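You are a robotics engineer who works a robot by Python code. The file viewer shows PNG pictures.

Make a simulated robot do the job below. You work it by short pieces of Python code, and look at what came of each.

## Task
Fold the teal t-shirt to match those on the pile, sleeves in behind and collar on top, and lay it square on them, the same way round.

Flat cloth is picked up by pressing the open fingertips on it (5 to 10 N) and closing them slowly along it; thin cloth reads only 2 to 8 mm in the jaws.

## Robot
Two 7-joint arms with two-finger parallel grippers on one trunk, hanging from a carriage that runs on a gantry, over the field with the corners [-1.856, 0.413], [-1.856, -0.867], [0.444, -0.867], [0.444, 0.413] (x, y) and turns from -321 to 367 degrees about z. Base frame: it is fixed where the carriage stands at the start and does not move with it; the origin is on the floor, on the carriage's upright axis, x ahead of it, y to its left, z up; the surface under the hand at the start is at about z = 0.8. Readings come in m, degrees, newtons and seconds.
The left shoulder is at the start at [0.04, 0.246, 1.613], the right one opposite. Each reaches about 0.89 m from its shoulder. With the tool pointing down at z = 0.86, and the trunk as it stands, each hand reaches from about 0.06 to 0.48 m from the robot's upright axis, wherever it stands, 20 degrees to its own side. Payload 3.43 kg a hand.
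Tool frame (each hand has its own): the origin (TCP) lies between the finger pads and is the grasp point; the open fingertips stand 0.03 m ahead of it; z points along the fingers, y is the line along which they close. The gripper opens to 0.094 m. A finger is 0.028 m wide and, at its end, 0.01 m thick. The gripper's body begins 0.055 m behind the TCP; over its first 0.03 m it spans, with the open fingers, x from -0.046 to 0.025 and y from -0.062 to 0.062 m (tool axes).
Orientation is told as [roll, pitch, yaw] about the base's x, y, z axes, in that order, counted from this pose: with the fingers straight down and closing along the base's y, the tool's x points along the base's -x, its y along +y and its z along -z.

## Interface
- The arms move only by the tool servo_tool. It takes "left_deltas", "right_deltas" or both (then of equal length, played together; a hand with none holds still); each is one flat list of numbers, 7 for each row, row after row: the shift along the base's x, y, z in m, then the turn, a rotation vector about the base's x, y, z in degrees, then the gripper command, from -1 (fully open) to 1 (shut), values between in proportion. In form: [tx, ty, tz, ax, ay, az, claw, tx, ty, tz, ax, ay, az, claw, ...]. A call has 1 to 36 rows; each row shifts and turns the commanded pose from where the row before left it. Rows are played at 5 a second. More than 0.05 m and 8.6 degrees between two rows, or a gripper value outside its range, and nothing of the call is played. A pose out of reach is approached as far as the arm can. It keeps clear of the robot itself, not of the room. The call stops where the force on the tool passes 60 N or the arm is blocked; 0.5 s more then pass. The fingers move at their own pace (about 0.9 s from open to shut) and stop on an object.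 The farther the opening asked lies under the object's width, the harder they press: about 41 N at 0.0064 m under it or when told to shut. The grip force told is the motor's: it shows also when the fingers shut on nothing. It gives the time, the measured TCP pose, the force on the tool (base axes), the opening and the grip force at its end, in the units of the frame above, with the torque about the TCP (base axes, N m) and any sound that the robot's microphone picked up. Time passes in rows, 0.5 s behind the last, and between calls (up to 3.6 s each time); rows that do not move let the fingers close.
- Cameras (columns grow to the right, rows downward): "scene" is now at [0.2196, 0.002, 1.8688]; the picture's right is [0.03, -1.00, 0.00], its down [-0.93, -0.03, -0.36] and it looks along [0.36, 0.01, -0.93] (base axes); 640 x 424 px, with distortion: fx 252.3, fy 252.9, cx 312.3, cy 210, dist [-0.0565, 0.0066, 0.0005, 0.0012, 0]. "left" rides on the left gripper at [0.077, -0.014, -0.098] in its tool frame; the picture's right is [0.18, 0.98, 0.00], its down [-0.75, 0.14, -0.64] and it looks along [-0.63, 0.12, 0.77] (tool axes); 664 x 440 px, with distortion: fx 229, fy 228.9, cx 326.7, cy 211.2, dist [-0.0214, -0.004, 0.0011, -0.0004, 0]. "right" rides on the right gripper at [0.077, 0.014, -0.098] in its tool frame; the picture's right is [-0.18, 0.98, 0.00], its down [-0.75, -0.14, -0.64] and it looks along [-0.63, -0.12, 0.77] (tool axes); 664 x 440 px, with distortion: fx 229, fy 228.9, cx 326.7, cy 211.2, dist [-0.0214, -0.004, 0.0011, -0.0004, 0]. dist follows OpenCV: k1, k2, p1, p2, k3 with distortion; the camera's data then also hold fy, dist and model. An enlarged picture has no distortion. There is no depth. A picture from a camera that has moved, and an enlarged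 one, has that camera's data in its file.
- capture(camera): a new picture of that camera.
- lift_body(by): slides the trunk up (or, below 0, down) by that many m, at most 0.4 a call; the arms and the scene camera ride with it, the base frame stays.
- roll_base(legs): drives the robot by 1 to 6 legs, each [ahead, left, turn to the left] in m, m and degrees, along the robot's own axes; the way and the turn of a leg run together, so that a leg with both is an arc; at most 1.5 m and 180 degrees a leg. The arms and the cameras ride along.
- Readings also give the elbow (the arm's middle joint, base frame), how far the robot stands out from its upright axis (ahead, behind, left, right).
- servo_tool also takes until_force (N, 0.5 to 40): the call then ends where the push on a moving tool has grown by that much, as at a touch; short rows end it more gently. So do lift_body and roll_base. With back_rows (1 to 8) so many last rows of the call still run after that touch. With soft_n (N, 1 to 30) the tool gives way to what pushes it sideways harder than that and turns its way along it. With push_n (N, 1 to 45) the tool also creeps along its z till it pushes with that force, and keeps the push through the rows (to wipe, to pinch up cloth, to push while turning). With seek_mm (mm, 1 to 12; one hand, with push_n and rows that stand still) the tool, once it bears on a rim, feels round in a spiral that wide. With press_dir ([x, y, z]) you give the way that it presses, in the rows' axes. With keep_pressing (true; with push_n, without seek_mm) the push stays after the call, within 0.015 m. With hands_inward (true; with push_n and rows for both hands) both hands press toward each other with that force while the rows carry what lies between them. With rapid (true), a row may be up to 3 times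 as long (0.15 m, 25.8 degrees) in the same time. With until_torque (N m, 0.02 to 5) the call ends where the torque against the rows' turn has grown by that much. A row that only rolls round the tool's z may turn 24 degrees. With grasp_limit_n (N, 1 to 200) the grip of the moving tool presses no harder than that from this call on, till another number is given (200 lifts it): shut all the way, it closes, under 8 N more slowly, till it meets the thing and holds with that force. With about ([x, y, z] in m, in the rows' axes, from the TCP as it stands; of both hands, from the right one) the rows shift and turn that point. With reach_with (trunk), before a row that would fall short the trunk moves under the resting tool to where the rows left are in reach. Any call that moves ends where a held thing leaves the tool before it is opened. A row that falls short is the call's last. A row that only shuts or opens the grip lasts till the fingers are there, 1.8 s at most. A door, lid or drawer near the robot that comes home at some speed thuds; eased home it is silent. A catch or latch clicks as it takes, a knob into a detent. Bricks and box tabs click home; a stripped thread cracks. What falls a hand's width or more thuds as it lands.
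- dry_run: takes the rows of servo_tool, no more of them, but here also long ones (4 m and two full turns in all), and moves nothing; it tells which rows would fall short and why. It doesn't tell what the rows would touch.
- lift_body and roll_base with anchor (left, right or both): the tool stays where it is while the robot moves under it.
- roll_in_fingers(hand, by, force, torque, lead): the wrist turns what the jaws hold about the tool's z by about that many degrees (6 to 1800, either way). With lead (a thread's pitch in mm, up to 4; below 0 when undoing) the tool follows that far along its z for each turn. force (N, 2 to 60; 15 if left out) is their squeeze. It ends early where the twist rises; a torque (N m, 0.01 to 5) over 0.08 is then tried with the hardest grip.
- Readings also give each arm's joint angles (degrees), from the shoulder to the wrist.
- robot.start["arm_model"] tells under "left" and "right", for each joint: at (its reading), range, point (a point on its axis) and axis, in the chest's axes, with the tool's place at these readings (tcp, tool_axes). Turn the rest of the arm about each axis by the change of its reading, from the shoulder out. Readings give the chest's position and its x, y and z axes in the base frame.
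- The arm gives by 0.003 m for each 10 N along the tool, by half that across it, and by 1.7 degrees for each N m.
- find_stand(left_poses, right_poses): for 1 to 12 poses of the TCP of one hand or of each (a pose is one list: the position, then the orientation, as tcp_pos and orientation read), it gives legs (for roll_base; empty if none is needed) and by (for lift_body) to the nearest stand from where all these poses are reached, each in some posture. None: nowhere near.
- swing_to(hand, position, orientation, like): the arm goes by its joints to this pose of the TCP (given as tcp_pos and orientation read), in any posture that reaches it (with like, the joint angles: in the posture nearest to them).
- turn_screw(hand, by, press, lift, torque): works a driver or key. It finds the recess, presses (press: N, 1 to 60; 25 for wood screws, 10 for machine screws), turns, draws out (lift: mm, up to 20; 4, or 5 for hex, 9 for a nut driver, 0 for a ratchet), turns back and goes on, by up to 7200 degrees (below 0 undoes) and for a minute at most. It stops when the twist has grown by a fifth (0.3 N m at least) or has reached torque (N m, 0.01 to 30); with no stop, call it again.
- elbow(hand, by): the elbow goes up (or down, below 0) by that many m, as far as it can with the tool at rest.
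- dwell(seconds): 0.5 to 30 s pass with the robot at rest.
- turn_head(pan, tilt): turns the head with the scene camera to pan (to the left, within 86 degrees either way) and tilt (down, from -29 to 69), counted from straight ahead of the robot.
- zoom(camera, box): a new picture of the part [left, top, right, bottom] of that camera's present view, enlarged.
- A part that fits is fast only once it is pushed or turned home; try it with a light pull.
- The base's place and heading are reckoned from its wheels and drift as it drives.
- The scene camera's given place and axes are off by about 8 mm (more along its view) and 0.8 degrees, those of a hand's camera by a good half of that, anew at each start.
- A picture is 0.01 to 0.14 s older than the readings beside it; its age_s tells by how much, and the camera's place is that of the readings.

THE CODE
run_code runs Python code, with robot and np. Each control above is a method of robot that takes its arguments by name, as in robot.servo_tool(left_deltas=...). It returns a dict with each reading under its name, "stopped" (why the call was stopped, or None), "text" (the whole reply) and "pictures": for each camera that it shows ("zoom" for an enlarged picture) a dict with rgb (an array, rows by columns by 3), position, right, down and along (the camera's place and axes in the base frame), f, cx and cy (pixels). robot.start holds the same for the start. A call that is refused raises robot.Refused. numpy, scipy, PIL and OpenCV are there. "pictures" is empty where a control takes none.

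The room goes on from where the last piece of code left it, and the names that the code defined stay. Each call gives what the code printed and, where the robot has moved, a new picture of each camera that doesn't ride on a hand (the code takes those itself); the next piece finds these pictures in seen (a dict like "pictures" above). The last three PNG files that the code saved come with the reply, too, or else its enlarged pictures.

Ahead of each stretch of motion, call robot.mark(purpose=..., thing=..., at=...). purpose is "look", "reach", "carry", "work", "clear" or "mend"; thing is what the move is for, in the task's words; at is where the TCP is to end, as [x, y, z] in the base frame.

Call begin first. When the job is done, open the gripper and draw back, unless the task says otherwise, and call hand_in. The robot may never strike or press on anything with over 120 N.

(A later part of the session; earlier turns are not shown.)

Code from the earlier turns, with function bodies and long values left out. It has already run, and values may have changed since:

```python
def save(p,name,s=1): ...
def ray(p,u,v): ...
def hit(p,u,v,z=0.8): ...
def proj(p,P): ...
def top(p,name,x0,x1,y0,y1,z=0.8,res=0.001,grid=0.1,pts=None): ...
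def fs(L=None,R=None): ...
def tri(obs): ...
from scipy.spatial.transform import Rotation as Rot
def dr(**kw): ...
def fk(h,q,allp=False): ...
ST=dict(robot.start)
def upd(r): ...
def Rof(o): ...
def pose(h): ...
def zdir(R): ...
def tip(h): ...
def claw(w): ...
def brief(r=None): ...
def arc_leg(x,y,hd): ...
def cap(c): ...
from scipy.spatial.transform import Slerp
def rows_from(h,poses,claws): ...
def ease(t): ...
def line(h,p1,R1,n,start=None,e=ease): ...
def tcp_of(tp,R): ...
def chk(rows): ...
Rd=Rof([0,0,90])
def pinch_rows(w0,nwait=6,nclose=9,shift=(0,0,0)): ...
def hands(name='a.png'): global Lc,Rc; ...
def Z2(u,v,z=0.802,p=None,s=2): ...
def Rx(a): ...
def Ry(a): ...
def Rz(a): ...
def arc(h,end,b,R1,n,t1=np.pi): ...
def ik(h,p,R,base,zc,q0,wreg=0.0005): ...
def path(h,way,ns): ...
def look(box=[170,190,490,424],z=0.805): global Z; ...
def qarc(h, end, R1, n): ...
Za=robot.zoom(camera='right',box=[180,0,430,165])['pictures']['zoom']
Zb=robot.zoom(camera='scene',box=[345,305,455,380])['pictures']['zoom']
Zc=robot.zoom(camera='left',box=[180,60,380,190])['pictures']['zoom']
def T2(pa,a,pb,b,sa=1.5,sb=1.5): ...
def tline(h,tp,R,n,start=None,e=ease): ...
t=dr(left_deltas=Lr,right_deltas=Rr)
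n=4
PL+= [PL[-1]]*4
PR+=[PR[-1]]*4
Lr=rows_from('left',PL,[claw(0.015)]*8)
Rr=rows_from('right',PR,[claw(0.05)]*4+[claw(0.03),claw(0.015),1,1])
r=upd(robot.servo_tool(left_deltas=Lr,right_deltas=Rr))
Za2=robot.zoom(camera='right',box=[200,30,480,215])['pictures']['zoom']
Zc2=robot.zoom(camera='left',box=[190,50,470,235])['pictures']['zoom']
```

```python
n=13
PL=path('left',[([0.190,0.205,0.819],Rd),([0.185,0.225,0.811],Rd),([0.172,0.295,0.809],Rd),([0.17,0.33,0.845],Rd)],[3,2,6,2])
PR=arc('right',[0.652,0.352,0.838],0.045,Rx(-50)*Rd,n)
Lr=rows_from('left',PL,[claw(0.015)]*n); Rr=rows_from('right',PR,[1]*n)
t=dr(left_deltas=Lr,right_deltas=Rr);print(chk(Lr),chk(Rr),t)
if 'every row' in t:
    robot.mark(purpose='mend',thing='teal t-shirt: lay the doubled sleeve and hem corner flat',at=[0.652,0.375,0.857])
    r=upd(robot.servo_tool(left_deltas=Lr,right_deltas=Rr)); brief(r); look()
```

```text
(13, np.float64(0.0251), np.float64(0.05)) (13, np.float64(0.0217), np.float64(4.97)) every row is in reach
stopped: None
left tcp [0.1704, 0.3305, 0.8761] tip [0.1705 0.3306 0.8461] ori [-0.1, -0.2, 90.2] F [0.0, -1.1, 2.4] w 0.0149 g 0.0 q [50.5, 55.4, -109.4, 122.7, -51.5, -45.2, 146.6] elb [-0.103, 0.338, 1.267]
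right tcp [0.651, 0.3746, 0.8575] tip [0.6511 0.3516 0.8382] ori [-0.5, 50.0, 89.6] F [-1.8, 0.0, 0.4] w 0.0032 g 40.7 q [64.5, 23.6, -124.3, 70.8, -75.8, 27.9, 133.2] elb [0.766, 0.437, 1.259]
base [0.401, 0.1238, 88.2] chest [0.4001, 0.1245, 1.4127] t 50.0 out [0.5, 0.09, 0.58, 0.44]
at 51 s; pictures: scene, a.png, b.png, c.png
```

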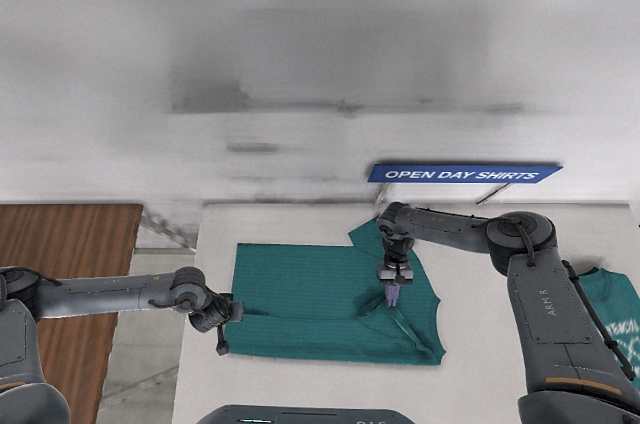

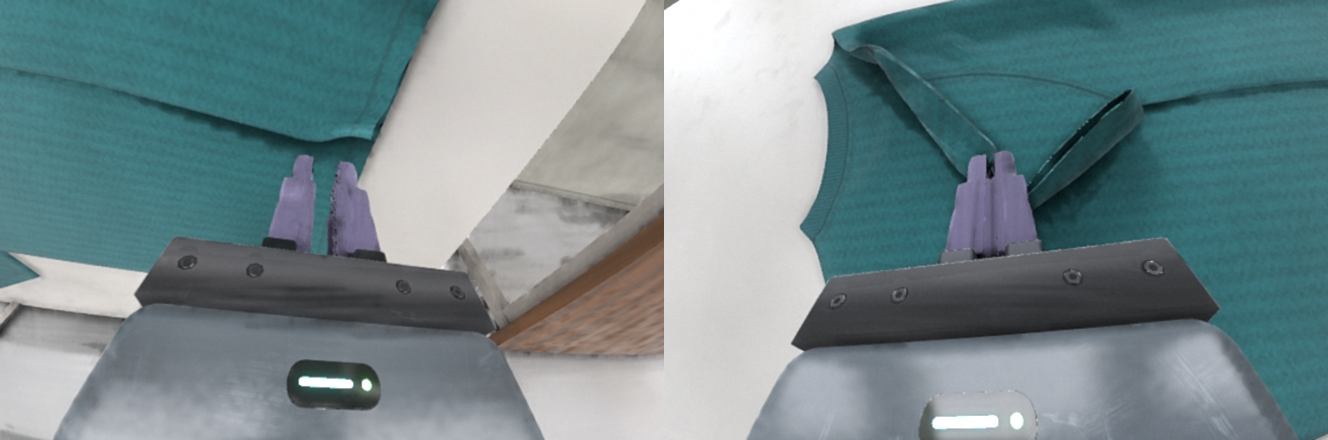

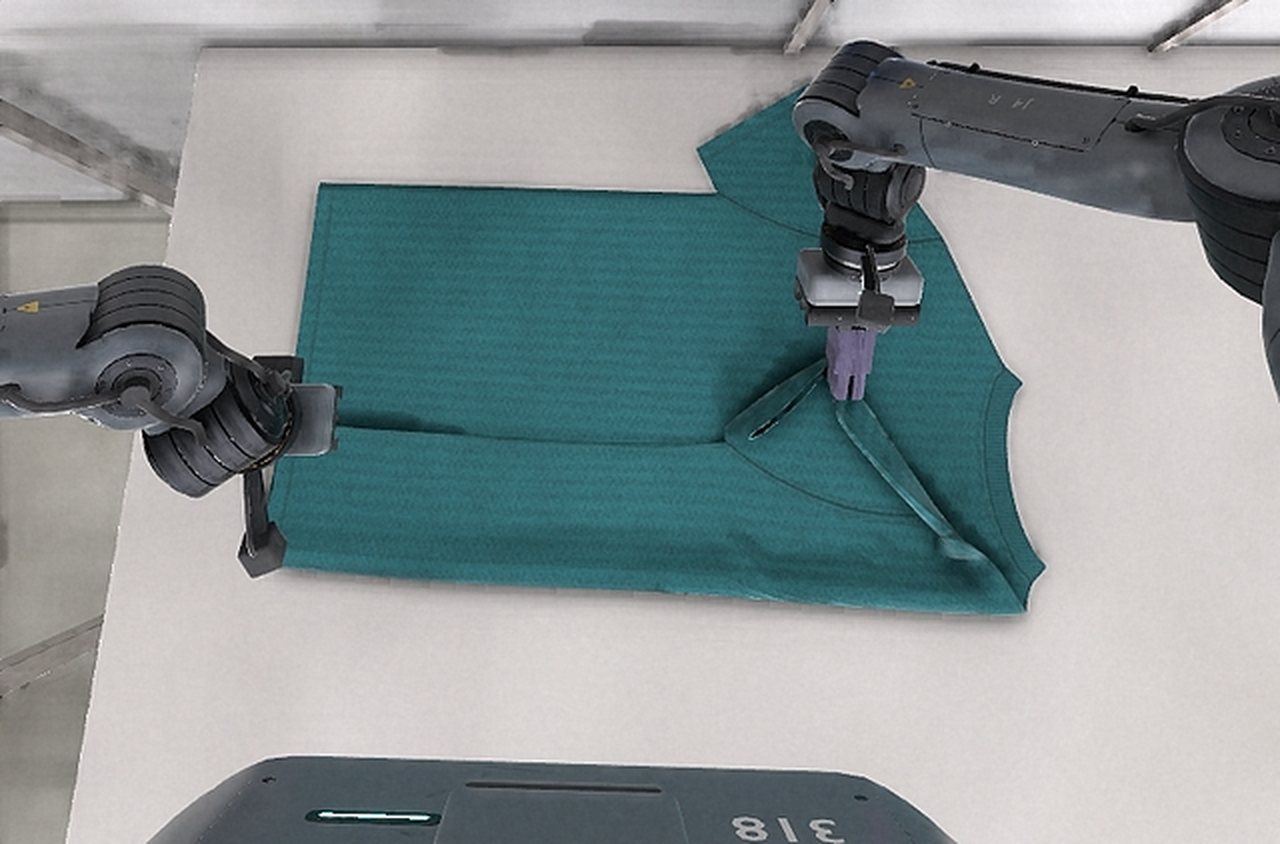

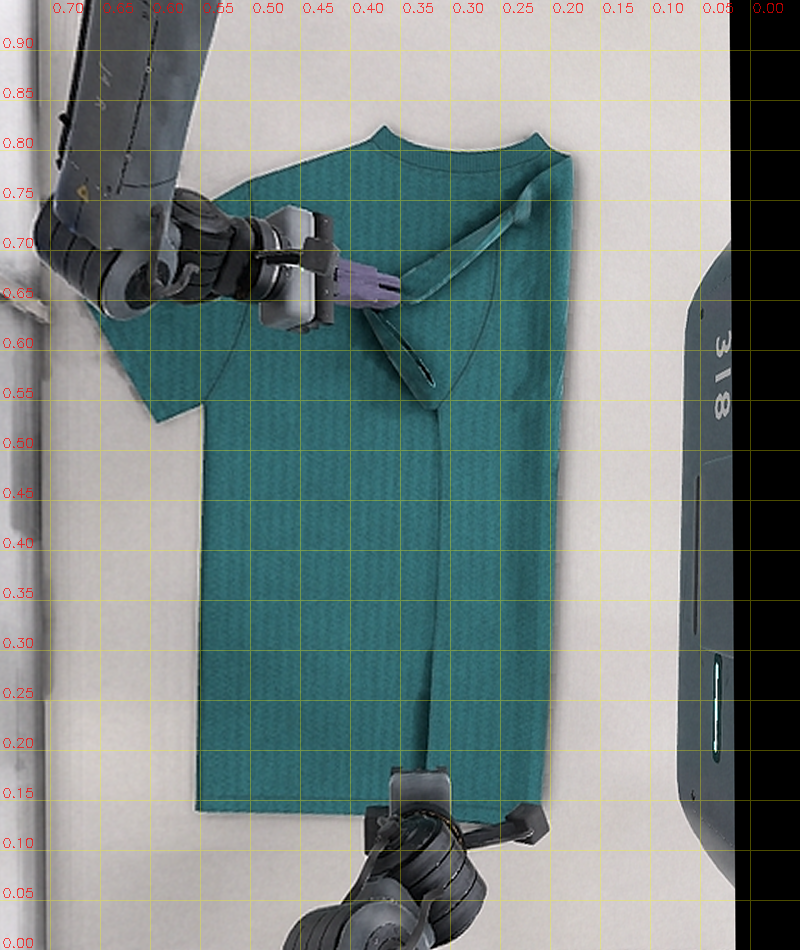

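```python
R55=Rx(-55)*Rd
PR=path('right',[([0.654,0.368,0.830],R55),([0.654,0.378,0.828],R55),([0.65,0.40,0.86],Rx(-35)*Rd)],[2,3,3])
Rr=rows_from('right',PR,[1,1,claw(0.02),claw(0.035),claw(0.05),claw(0.06),claw(0.06),claw(0.06)])
Lr=rows_from('left',tline('left',[0.24,0.295,0.845],Rd,8),[claw(0.06)]*8)
t=dr(left_deltas=Lr,right_deltas=Rr);print(chk(Lr),chk(Rr),t)
if 'every row' in t:
    robot.mark(purpose='mend',thing='teal t-shirt: let go of the sleeve, go to slide the flap back',at=[0.65,0.417,0.885])
    r=upd(robot.servo_tool(left_deltas=Lr,right_deltas=Rr)); brief(r); look()
```

```text
(8, np.float64(0.0124), np.float64(0.05)) (8, np.float64(0.0144), np.float64(6.67)) every row is in reach
stopped: None
left tcp [0.2394, 0.2943, 0.8747] tip [0.2395 0.2944 0.8447] ori [-0.1, -0.2, 90.3] F [-0.2, -0.6, 0.3] w 0.0598 g 0.1 q [46.8, 41.3, -109.0, 122.3, -62.0, -52.3, 164.8] elb [-0.041, 0.369, 1.218]
right tcp [0.6496, 0.4176, 0.8838] tip [0.6494 0.4003 0.8593] ori [0.3, 35.2, 90.0] F [-1.0, 0.0, 0.2] w 0.0598 g 0.1 q [71.7, 31.6, -121.6, 85.4, -69.1, 15.7, 141.4] elb [0.809, 0.436, 1.303]
base [0.401, 0.1238, 88.2] chest [0.3999, 0.1246, 1.4133] t 53.1 out [0.5, 0.09, 0.52, 0.48]
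at 53 s; pictures: scene, a.png, b.png, c.png
```

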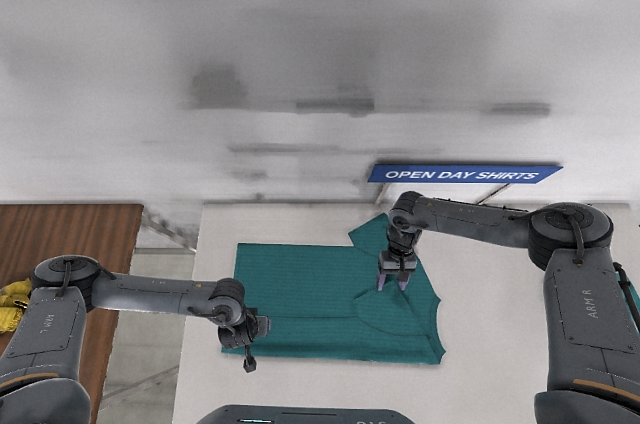

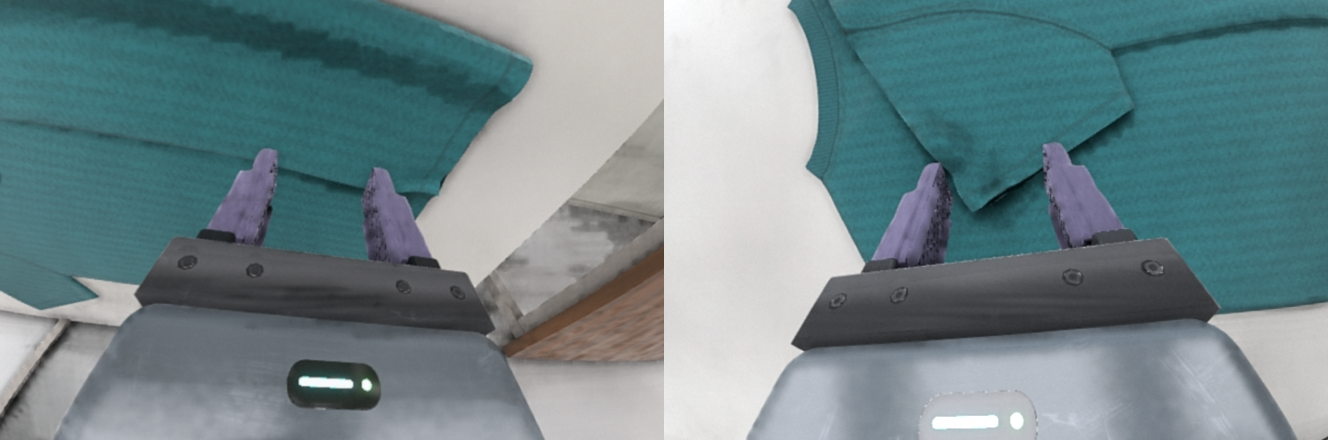

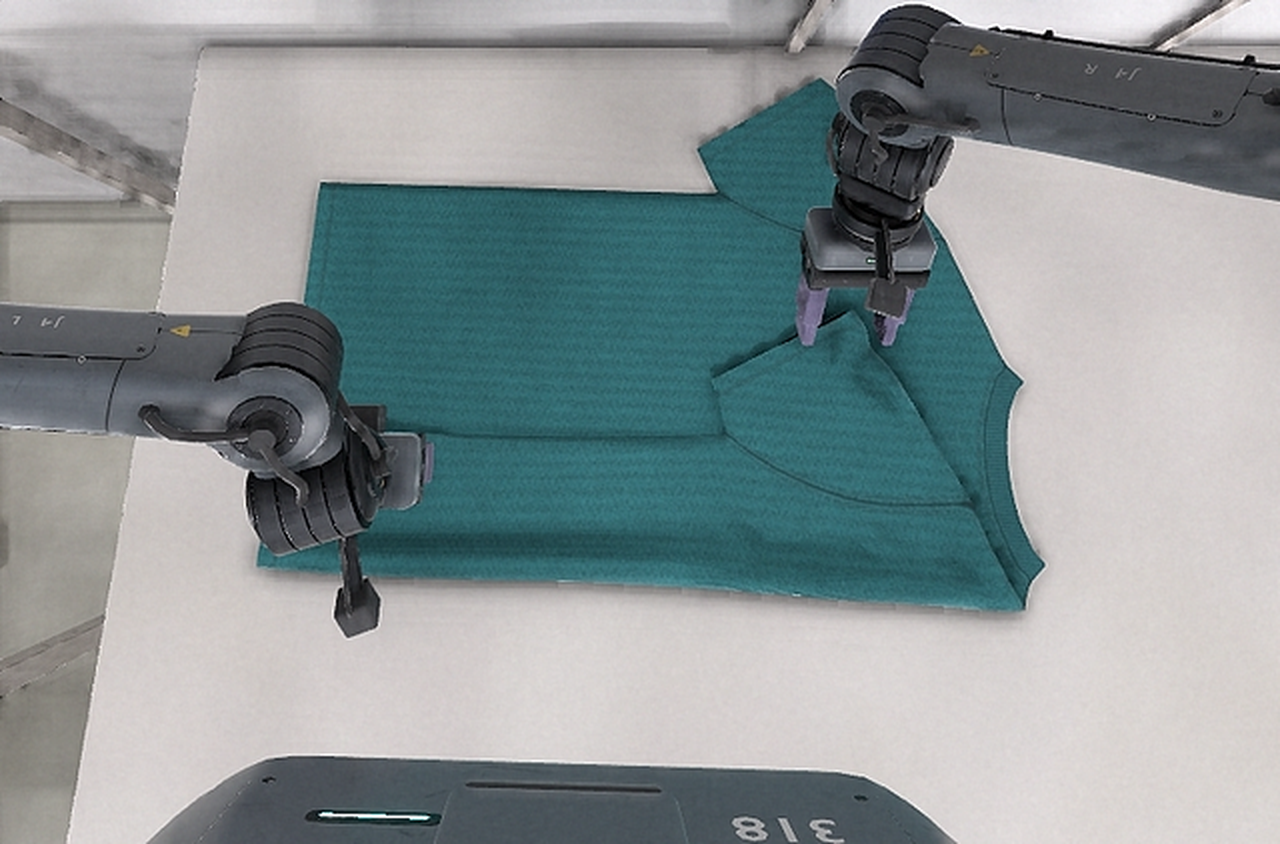

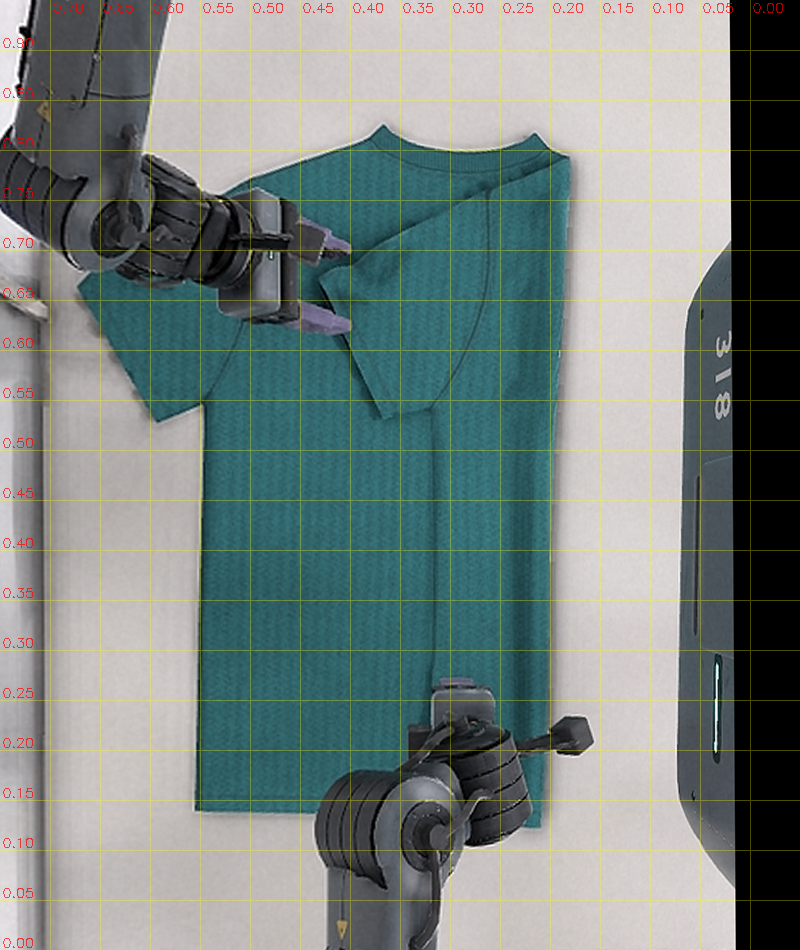

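```python
n=7
PL=tline('left',[0.225,0.296,0.815],Rd,n)
PR=path('right',[([0.635,0.31,0.845],Rx(-8)*Rd),([0.63,0.292,0.815],Rd)],[5,2])
Lr=rows_from('left',PL,[claw(0.07)]*n); Rr=rows_from('right',PR,[claw(0.07)]*n)
robot.mark(purpose='mend',thing='teal t-shirt: slide the near flap back to the fold line',at=[0.63,0.238,0.835])
r=upd(robot.servo_tool(left_deltas=Lr,right_deltas=Rr)); print(r['stopped'])
c=claw(0.07)
r=upd(robot.servo_tool(left_deltas=[0,0,0,0,0,0,c]*6+[0,-0.007,0,0,0,0,c]*5,right_deltas=[0,0,0,0,0,0,c]*6+[0,-0.0055,0,0,0,0,c]*5,push_n=3)); brief(r); look()
```

```text
None
stopped: None
left tcp [0.2258, 0.2617, 0.8391] tip [0.2258 0.2615 0.8091] ori [0.0, 0.3, 89.8] F [-0.5, -0.3, 1.2] w 0.0697 g 0.1 q [41.6, 44.0, -113.0, 118.8, -46.9, -55.4, 150.6] elb [-0.055, 0.343, 1.209]
right tcp [0.6314, 0.2645, 0.8389] tip [0.6313 0.2644 0.8089] ori [0.1, 0.1, 90.0] F [-0.7, -0.8, 0.3] w 0.0698 g 0.1 q [50.9, 50.5, -124.1, 120.0, -35.2, -49.9, 139.5] elb [0.897, 0.324, 1.252]
base [0.401, 0.1238, 88.2] chest [0.4002, 0.1246, 1.4137] t 57.7 out [0.28, 0.09, 0.54, 0.57]
at 58 s; pictures: scene, a.png, b.png, c.png
```

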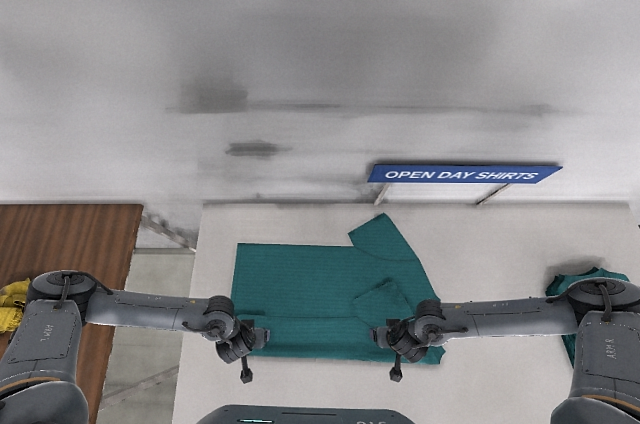

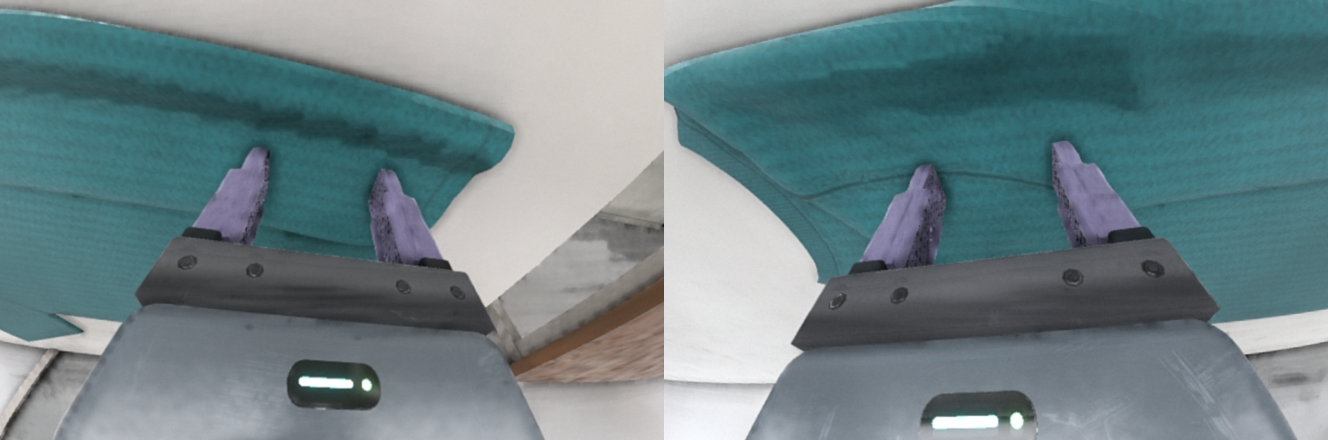

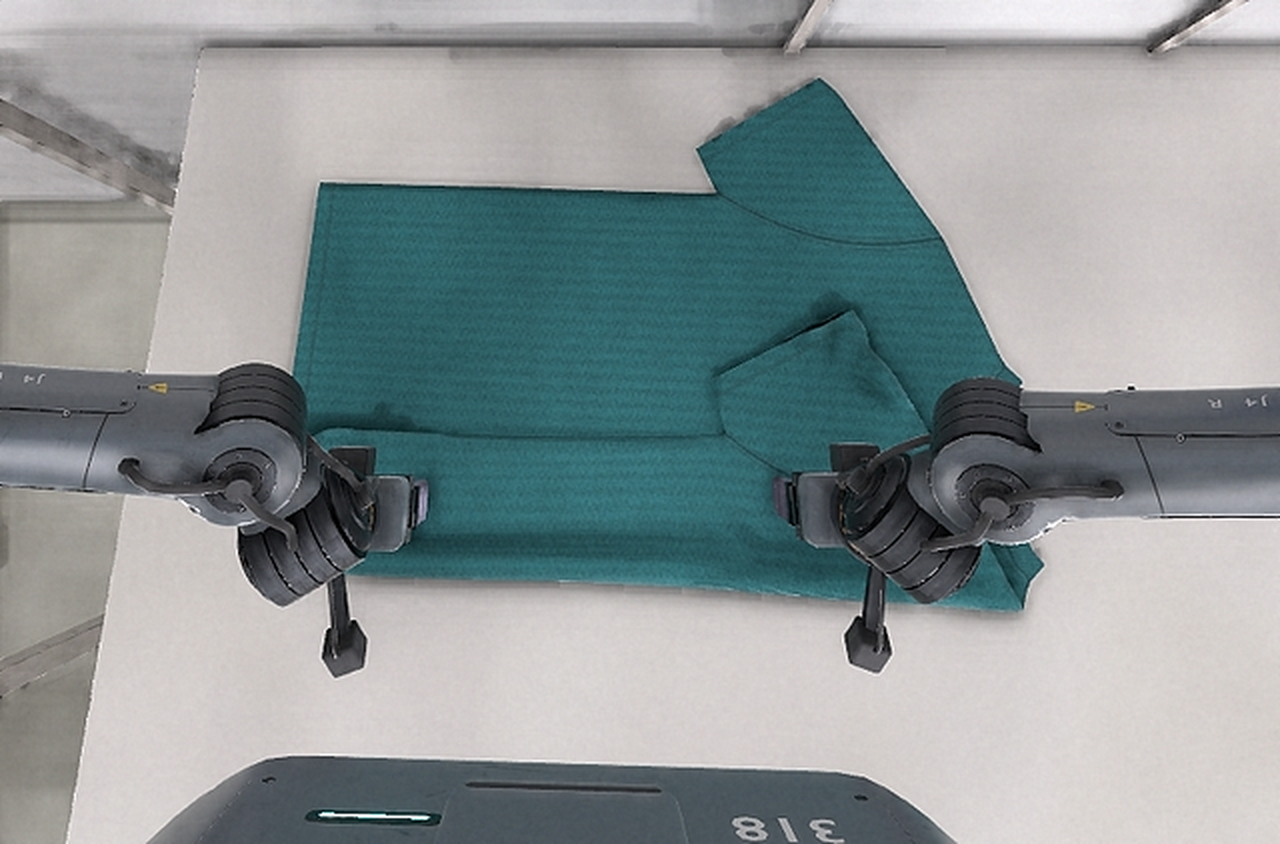

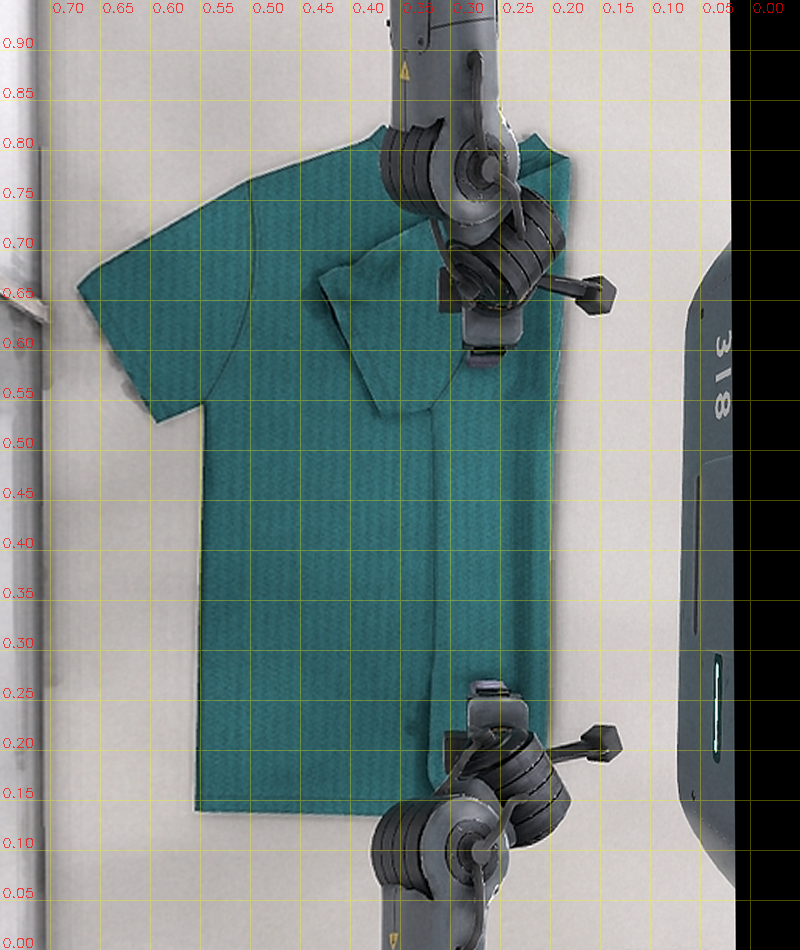

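```python
PL=path('left',[([0.225,0.285,0.811],Rd),([0.225,0.296,0.809],Rd),([0.225,0.296,0.8055],Rd)],[2,1,1])
PR=path('right',[([0.63,0.283,0.811],Rd),([0.63,0.292,0.809],Rd),([0.63,0.292,0.8055],Rd)],[2,1,1])
r=upd(robot.servo_tool(left_deltas=rows_from('left',PL,[c]*4),right_deltas=rows_from('right',PR,[c]*4))); brief(r)
r=upd(robot.servo_tool(left_deltas=[0,0,0,0,0,0,c]*5+[0,-0.007,0,0,0,0,c]*5,right_deltas=[0,0,0,0,0,0,c]*5+[0,-0.0055,0,0,0,0,c]*5,push_n=4)); brief(r); look()
```

```text
stopped: None
left tcp [0.2243, 0.2963, 0.836] tip [0.2244 0.2964 0.806 ] ori [-0.1, -0.1, 89.8] F [-0.6, -0.6, 2.1] w 0.0697 g 0.1 q [43.4, 44.0, -110.1, 116.1, -49.0, -51.5, 149.6] elb [-0.055, 0.35, 1.215]
right tcp [0.6296, 0.2921, 0.836] tip [0.6296 0.2923 0.806 ] ori [0.0, -0.4, 90.0] F [0.1, -1.0, 1.8] w 0.0698 g 0.2 q [52.0, 49.4, -121.4, 117.6, -38.6, -47.1, 140.8] elb [0.892, 0.332, 1.253]
base [0.401, 0.1238, 88.2] chest [0.4002, 0.1244, 1.4137] t 58.8 out [0.29, 0.09, 0.54, 0.56]
stopped: None
left tcp [0.2245, 0.2622, 0.8349] tip [0.2245 0.2624 0.8049] ori [0.0, -0.3, 89.8] F [0.0, 0.9, 3.8] w 0.0697 g 0.1 q [40.2, 44.7, -112.2, 118.2, -44.6, -56.2, 147.6] elb [-0.058, 0.336, 1.207]
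right tcp [0.6298, 0.2662, 0.8345] tip [0.6298 0.2665 0.8045] ori [0.0, -0.5, 90.1] F [-1.5, 0.4, 4.8] w 0.0698 g 0.1 q [49.4, 50.5, -122.9, 119.2, -34.2, -50.5, 137.9] elb [0.896, 0.32, 1.247]
base [0.401, 0.1238, 88.2] chest [0.4002, 0.125, 1.4138] t 61.3 out [0.28, 0.09, 0.54, 0.57]
at 61 s; pictures: scene, a.png, b.png, c.png
```

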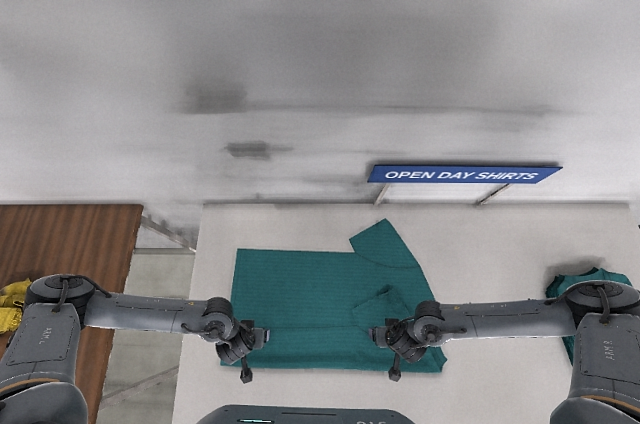

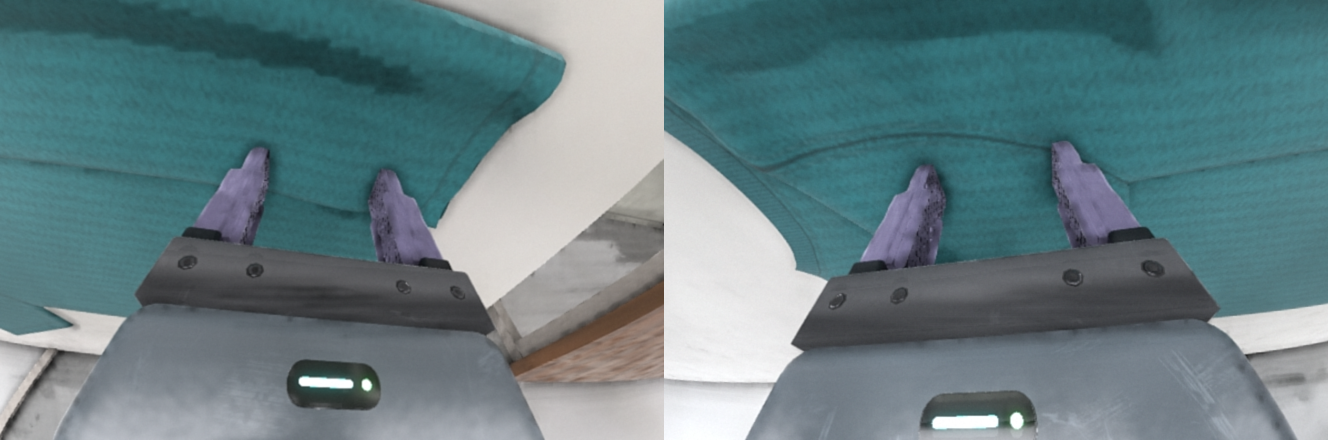

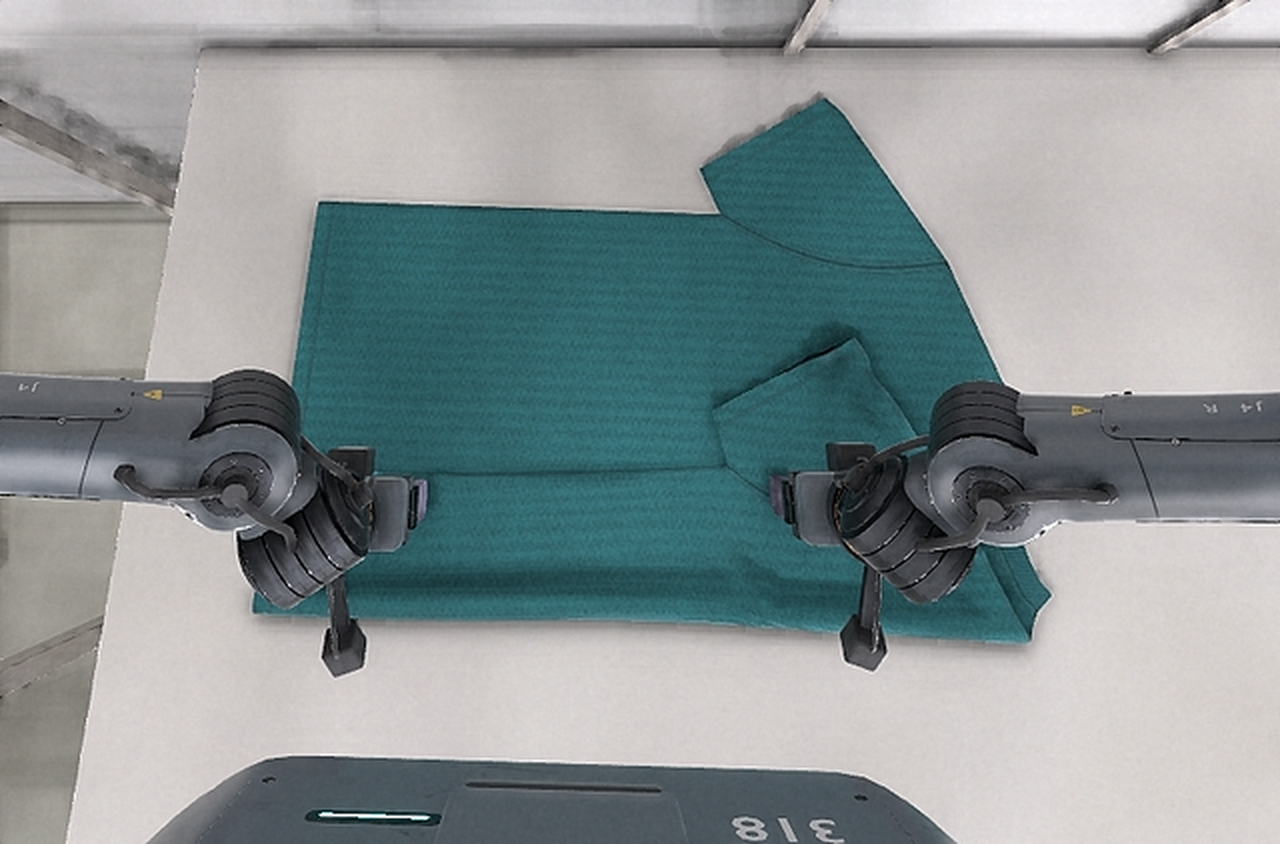

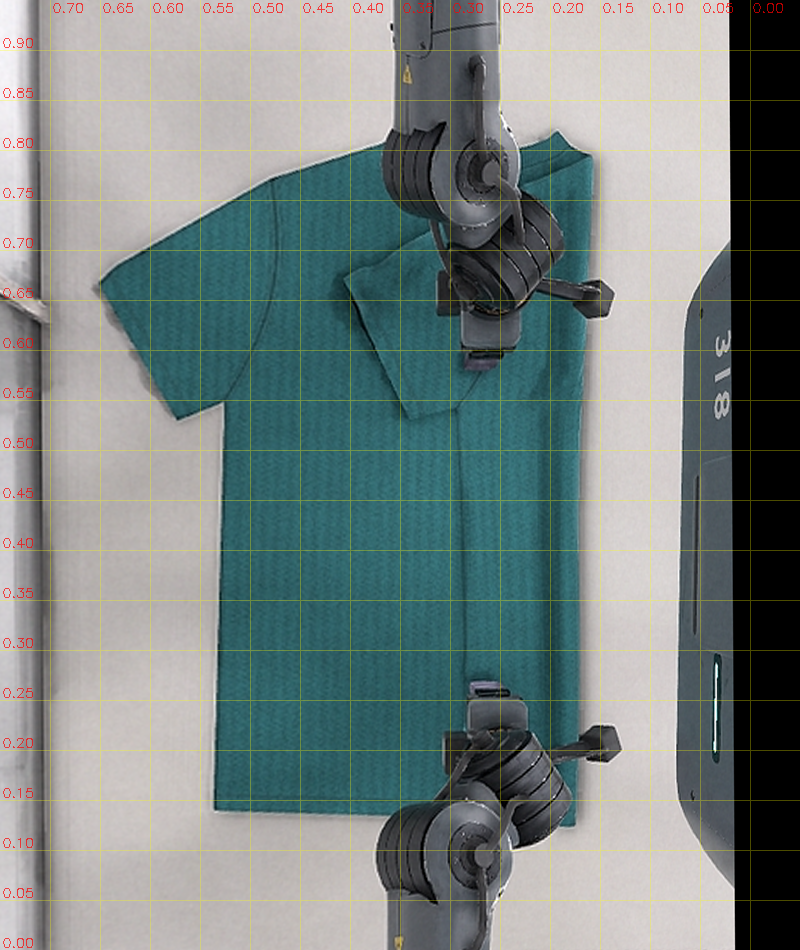

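```python
def hop(h,end,R1,b,n):
    p0=tip(h); _,Ra=pose(h); sl=Slerp([0,1],Rot.concatenate([Ra,R1])); end=np.array(end,float); out=[]
    for i in range(1,n+1):
        s=i/n; u=0.5-0.5*np.cos(np.pi*s); p=p0+(end-p0)*u+[0,0,b*np.sin(np.pi*s)**0.8 if i<n else 0]; Q=sl(min(1,u)); out.append((tcp_of(p,Q),Q))
    return out
n=10
PL=hop('left',[0.46,0.266,0.808],Rd,0.035,n); PR=hop('right',[0.51,0.47,0.806],Rd,0.04,n)
Lr=rows_from('left',PL,[c]*2+[-1]*(n-2)); Rr=rows_from('right',PR,[c]*n)
t=dr(left_deltas=Lr,right_deltas=Rr);print(chk(Lr),chk(Rr),t)
if 'every row' in t:
    robot.mark(purpose='mend',thing='teal t-shirt: pin the body and slide the near flap back',at=[0.46,0.22,0.835])
    r=upd(robot.servo_tool(left_deltas=Lr,right_deltas=Rr)); brief(r)
    r=upd(robot.servo_tool(right_deltas=[0,0,0,0,0,0,c]*5,push_n=8,keep_pressing=True)); brief(r)
    r=upd(robot.servo_tool(left_deltas=[0,0,0,0,0,0,-1]*5+[0,-0.006,0,0,0,0,-1]*8,push_n=4)); brief(r); look()
```

```text
(10, np.float64(0.0364), np.float64(0.06)) (10, np.float64(0.0366), np.float64(0.08)) every row is in reach
stopped: None
left tcp [0.4606, 0.2648, 0.837] tip [0.4606 0.2648 0.807 ] ori [0.0, 0.0, 90.2] F [0.8, -0.2, 2.1] w 0.0938 g 0.1 q [-3.1, 10.2, -65.8, 98.1, -29.0, -87.3, 96.9] elb [0.123, 0.166, 1.074]
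right tcp [0.51, 0.4684, 0.8341] tip [0.5101 0.4683 0.8041] ori [-0.1, 0.2, 90.0] F [0.1, -0.1, 0.7] w 0.0698 g 0.0 q [58.4, 23.4, -107.4, 90.1, -59.1, -28.6, 151.8] elb [0.761, 0.425, 1.236]
base [0.401, 0.1238, 88.2] chest [0.4001, 0.1245, 1.4127] t 66.2 out [0.45, 0.09, 0.34, 0.43]
stopped: None
left tcp [0.4605, 0.265, 0.8371] tip [0.4605 0.265  0.8071] ori [0.0, 0.0, 90.2] F [0.8, -0.4, 2.1] w 0.0938 g 0.1 q [-3.2, 10.3, -65.7, 98.2, -29.1, -87.2, 96.9] elb [0.123, 0.166, 1.074]
right tcp [0.5101, 0.4686, 0.8325] tip [0.5101 0.4685 0.8025] ori [0.0, 0.2, 90.1] F [0.1, -1.8, 8.2] w 0.0698 g 0.1 q [58.2, 23.3, -107.4, 89.8, -58.8, -28.7, 151.4] elb [0.761, 0.425, 1.235]
base [0.401, 0.1238, 88.2] chest [0.4003, 0.1246, 1.4127] t 67.3 out [0.45, 0.09, 0.34, 0.43]
stopped: None
left tcp [0.4603, 0.2175, 0.8343] tip [0.4603 0.2176 0.8043] ori [0.0, -0.1, 90.2] F [-0.7, 2.5, 4.4] w 0.0936 g 0.1 q [-1.7, 12.8, -75.4, 99.7, -24.7, -86.6, 102.2] elb [0.11, 0.17, 1.075]
right tcp [0.51, 0.4688, 0.8325] tip [0.51   0.4687 0.8025] ori [0.0, 0.2, 90.1] F [0.0, -2.5, 7.4] w 0.0698 g 0.1 q [58.2, 23.3, -107.4, 89.8, -58.8, -28.7, 151.4] elb [0.761, 0.425, 1.235]
base [0.401, 0.1238, 88.2] chest [0.4003, 0.1248, 1.4127] t 70.3 out [0.45, 0.09, 0.35, 0.43]
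at 71 s; pictures: scene, a.png, b.png, c.png
```

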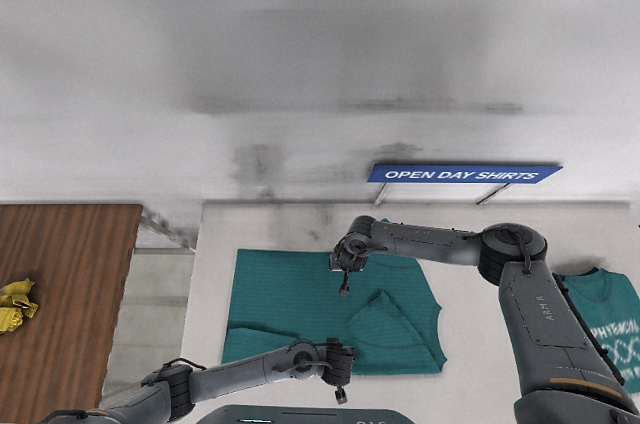

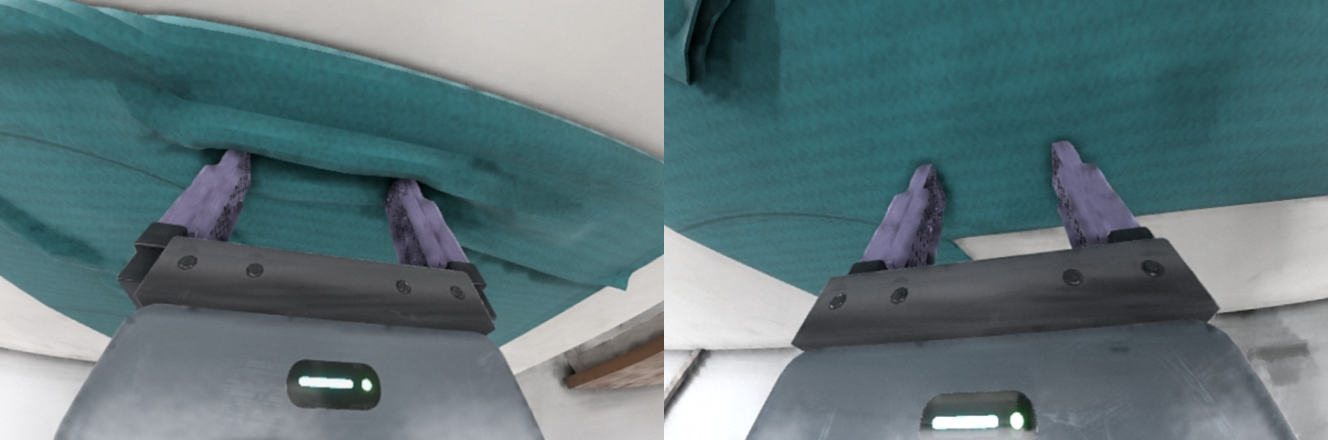

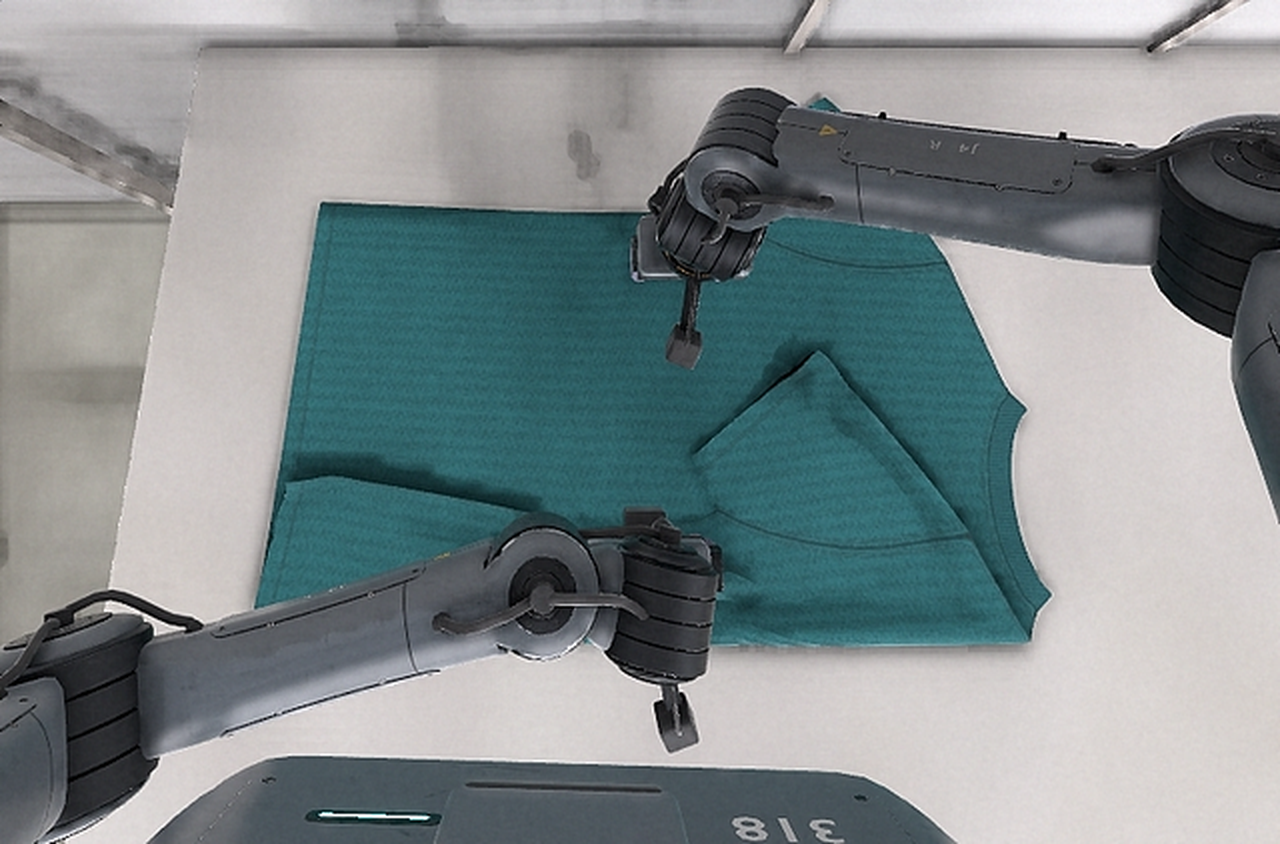

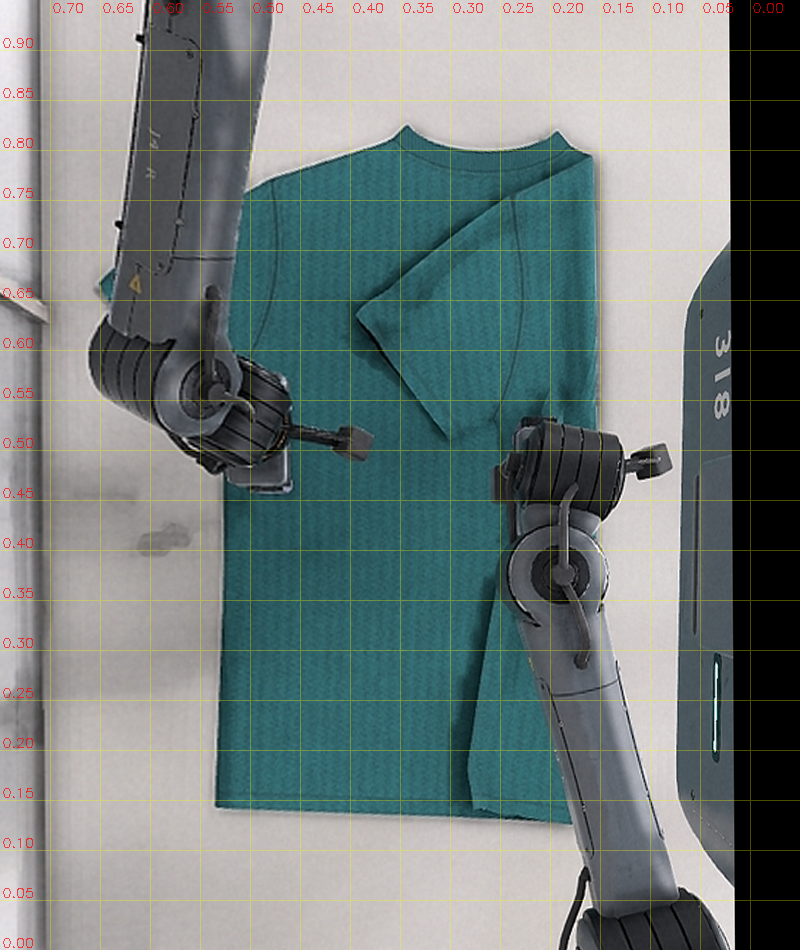

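```python
from scipy.interpolate import CubicSpline, PchipInterpolator
def spl(h,ts,tps,Rs,n=None):
    # smooth path of the fingertip through way points; ts in rows
    t=np.r_[0,ts]; P=np.vstack([tip(h)]+[np.array(p,float) for p in tps]); f=PchipInterpolator(t,P)
    sl=Slerp(t,Rot.concatenate([pose(h)[1]]+list(Rs)))
    return [(tcp_of(f(i),sl(i)),sl(i)) for i in range(1,int(t[-1])+1)]
PL=spl('left',[2,6,11,14],[[0.46,0.22,0.84],[0.47,0.30,0.86],[0.58,0.44,0.845],[0.59,0.445,0.806]],[Rd]*4)
PR=spl('right',[2,7,12,14],[[0.525,0.468,0.835],[0.70,0.40,0.86],[0.716,0.24,0.84],[0.715,0.232,0.808]],[Rd]*4)
Lr=rows_from('left',PL,[-1]*2+[claw(0.07)]*12); Rr=rows_from('right',PR,[c]*2+[claw(0.04)]*12)
t=dr(left_deltas=Lr,right_deltas=Rr);print(chk(Lr),chk(Rr),t)
```

```text
(14, np.float64(0.0465), np.float64(0.11)) (14, np.float64(0.0504), np.float64(0.11)) left hand would fall short: row 9, 10, 11, 12, 13, 14 (row 9: the arm would meet the robot's body; short by 0.006 m and 0.0 degrees; the last pose is in reach with the trunk moved by -0.45 m; with reach_with the robot looks for a place from which the rows are in reach)
at 71 s; pictures: scene
```

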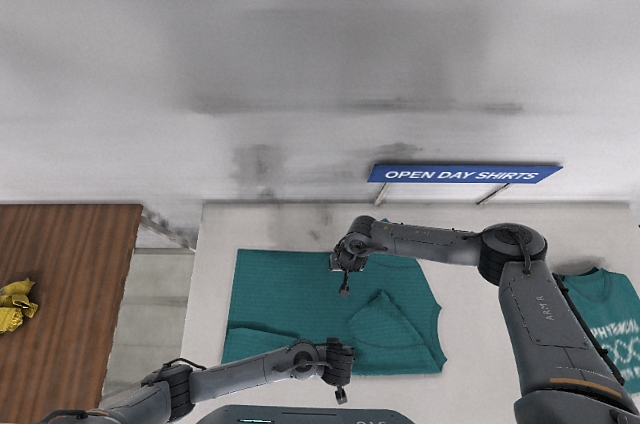

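```python
for tgt in [[0.56,0.43],[0.53,0.43],[0.50,0.42],[0.47,0.42]]:
    PL=spl('left',[2,7,12,15],[[0.46,0.22,0.84],[0.46,0.28,0.855],[tgt[0]-0.005,tgt[1]-0.005,0.84],tgt+[0.806]],[Rd]*4)
    PR=spl('right',[2,8,13,15],[[0.525,0.468,0.835],[0.70,0.40,0.86],[0.716,0.24,0.84],[0.715,0.232,0.808]],[Rd]*4)
    Lr=rows_from('left',PL,[-1]*2+[claw(0.07)]*13); Rr=rows_from('right',PR,[c]*2+[claw(0.04)]*13)
    print(tgt,chk(Lr),chk(Rr),dr(left_deltas=Lr,right_deltas=Rr))
    q,e,a,P=ik('left',tcp_of(tgt+[0.806],Rd),Rd,ST['robot x, y, heading'],1.413,np.array(ST['left_joint angles'])); print(q.round(),e)
```

```text
[0.56, 0.43] (15, np.float64(0.0471), np.float64(0.11)) (15, np.float64(0.0421), np.float64(0.11)) left hand would fall short: row 11, 12, 15 (row 11: the arm would meet the robot's body; short by 0.012 m and 0.0 degrees; the last pose is in reach with the trunk moved by -0.4 m; with reach_with the robot looks for a place from which the rows are in reach)
[ 14. -12. -53.  65. -32. -82.  88.] 1.0897761522513838e-05
[0.53, 0.43] (15, np.float64(0.0425), np.float64(0.11)) (15, np.float64(0.0421), np.float64(0.11)) left hand would fall short: row 14 (row 14: the arm would meet the robot's body; short by 0.012 m and 0.0 degrees; the last pose is in reach with the trunk moved by -0.35 m; with reach_with the robot looks for a place from which the rows are in reach)
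[ 12.  -8. -51.  71. -35. -83.  88.] 6.436869840234708e-06
[0.5, 0.42] (15, np.float64(0.0367), np.float64(0.11)) (15, np.float64(0.0421), np.float64(0.11)) every row is in reach
[  8.  -4. -49.  78. -36. -85.  86.] 4.492085096897254e-06
[0.47, 0.42] (15, np.float64(0.0354), np.float64(0.11)) (15, np.float64(0.0421), np.float64(0.11)) every row is in reach
[  5.  -1. -45.  83. -37. -86.  84.] 4.074746098145036e-06
at 71 s; pictures: scene
```

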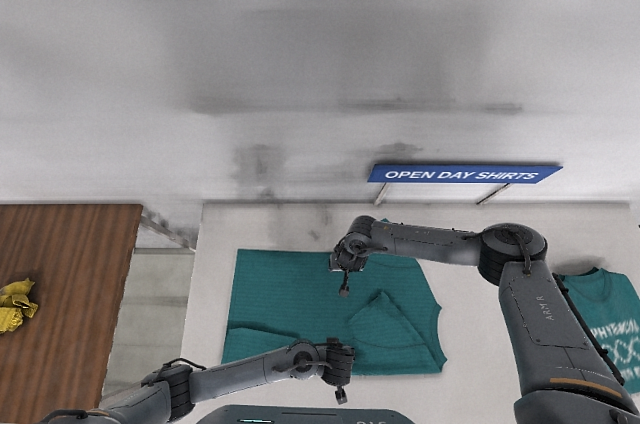

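```python
tgt=[0.50,0.42]
PL=spl('left',[2,7,12,15],[[0.46,0.22,0.84],[0.46,0.28,0.855],[tgt[0]-0.005,tgt[1]-0.005,0.84],tgt+[0.806]],[Rd]*4)
PR=spl('right',[2,8,13,15],[[0.525,0.468,0.835],[0.70,0.40,0.86],[0.716,0.235,0.84],[0.715,0.228,0.8075]],[Rd]*4)
Lr=rows_from('left',PL,[-1]*15); Rr=rows_from('right',PR,[c]*2+[claw(0.04)]*13)
robot.mark(purpose='mend',thing='teal t-shirt: pin the body and slide the near shoulder fold out',at=[0.715,0.183,0.835])
r=upd(robot.servo_tool(left_deltas=Lr,right_deltas=Rr)); brief(r)
if r['stopped'] is None:
    r=upd(robot.servo_tool(left_deltas=[0,0,0,0,0,0,-1]*5,push_n=8,keep_pressing=True))
    c4=claw(0.04)
    r=upd(robot.servo_tool(right_deltas=[0,0,0,0,0,0,c4]*5+[0.0005,-0.006,0,0,0,0,c4]*7,push_n=3.5)); brief(r)
look()
```

```text
stopped: None
left tcp [0.4995, 0.4199, 0.8363] tip [0.4995 0.4198 0.8063] ori [0.0, 0.2, 89.7] F [1.3, -0.6, 0.3] w 0.0938 g 0.1 q [5.9, -4.5, -49.3, 79.2, -25.5, -86.2, 76.1] elb [0.207, 0.224, 1.081]
right tcp [0.7158, 0.2277, 0.8357] tip [0.7158 0.2276 0.8057] ori [0.0, 0.1, 90.1] F [-1.5, -0.8, 1.7] w 0.0398 g 0.0 q [43.4, 68.7, -123.4, 120.9, -16.7, -45.2, 112.2] elb [0.956, 0.239, 1.294]
base [0.401, 0.1238, 88.2] chest [0.4003, 0.1246, 1.4126] t 74.4 out [0.35, 0.09, 0.31, 0.63]
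stopped: None
left tcp [0.5001, 0.4202, 0.8316] tip [0.5001 0.4201 0.8016] ori [0.0, 0.2, 89.6] F [-0.1, -1.5, 7.9] w 0.0938 g 0.6 q [6.2, -4.5, -49.8, 78.2, -25.1, -85.3, 76.1] elb [0.207, 0.226, 1.081]
right tcp [0.7181, 0.1876, 0.835] tip [0.718  0.1877 0.805 ] ori [0.2, -0.2, 90.0] F [0.1, 2.5, 3.3] w 0.0398 g 0.1 q [38.2, 70.4, -126.6, 121.9, -4.3, -47.0, 103.2] elb [0.96, 0.22, 1.293]
base [0.401, 0.1238, 88.2] chest [0.4002, 0.125, 1.4126] t 78.4 out [0.35, 0.09, 0.31, 0.64]
at 79 s; pictures: scene, a.png, b.png, c.png
```

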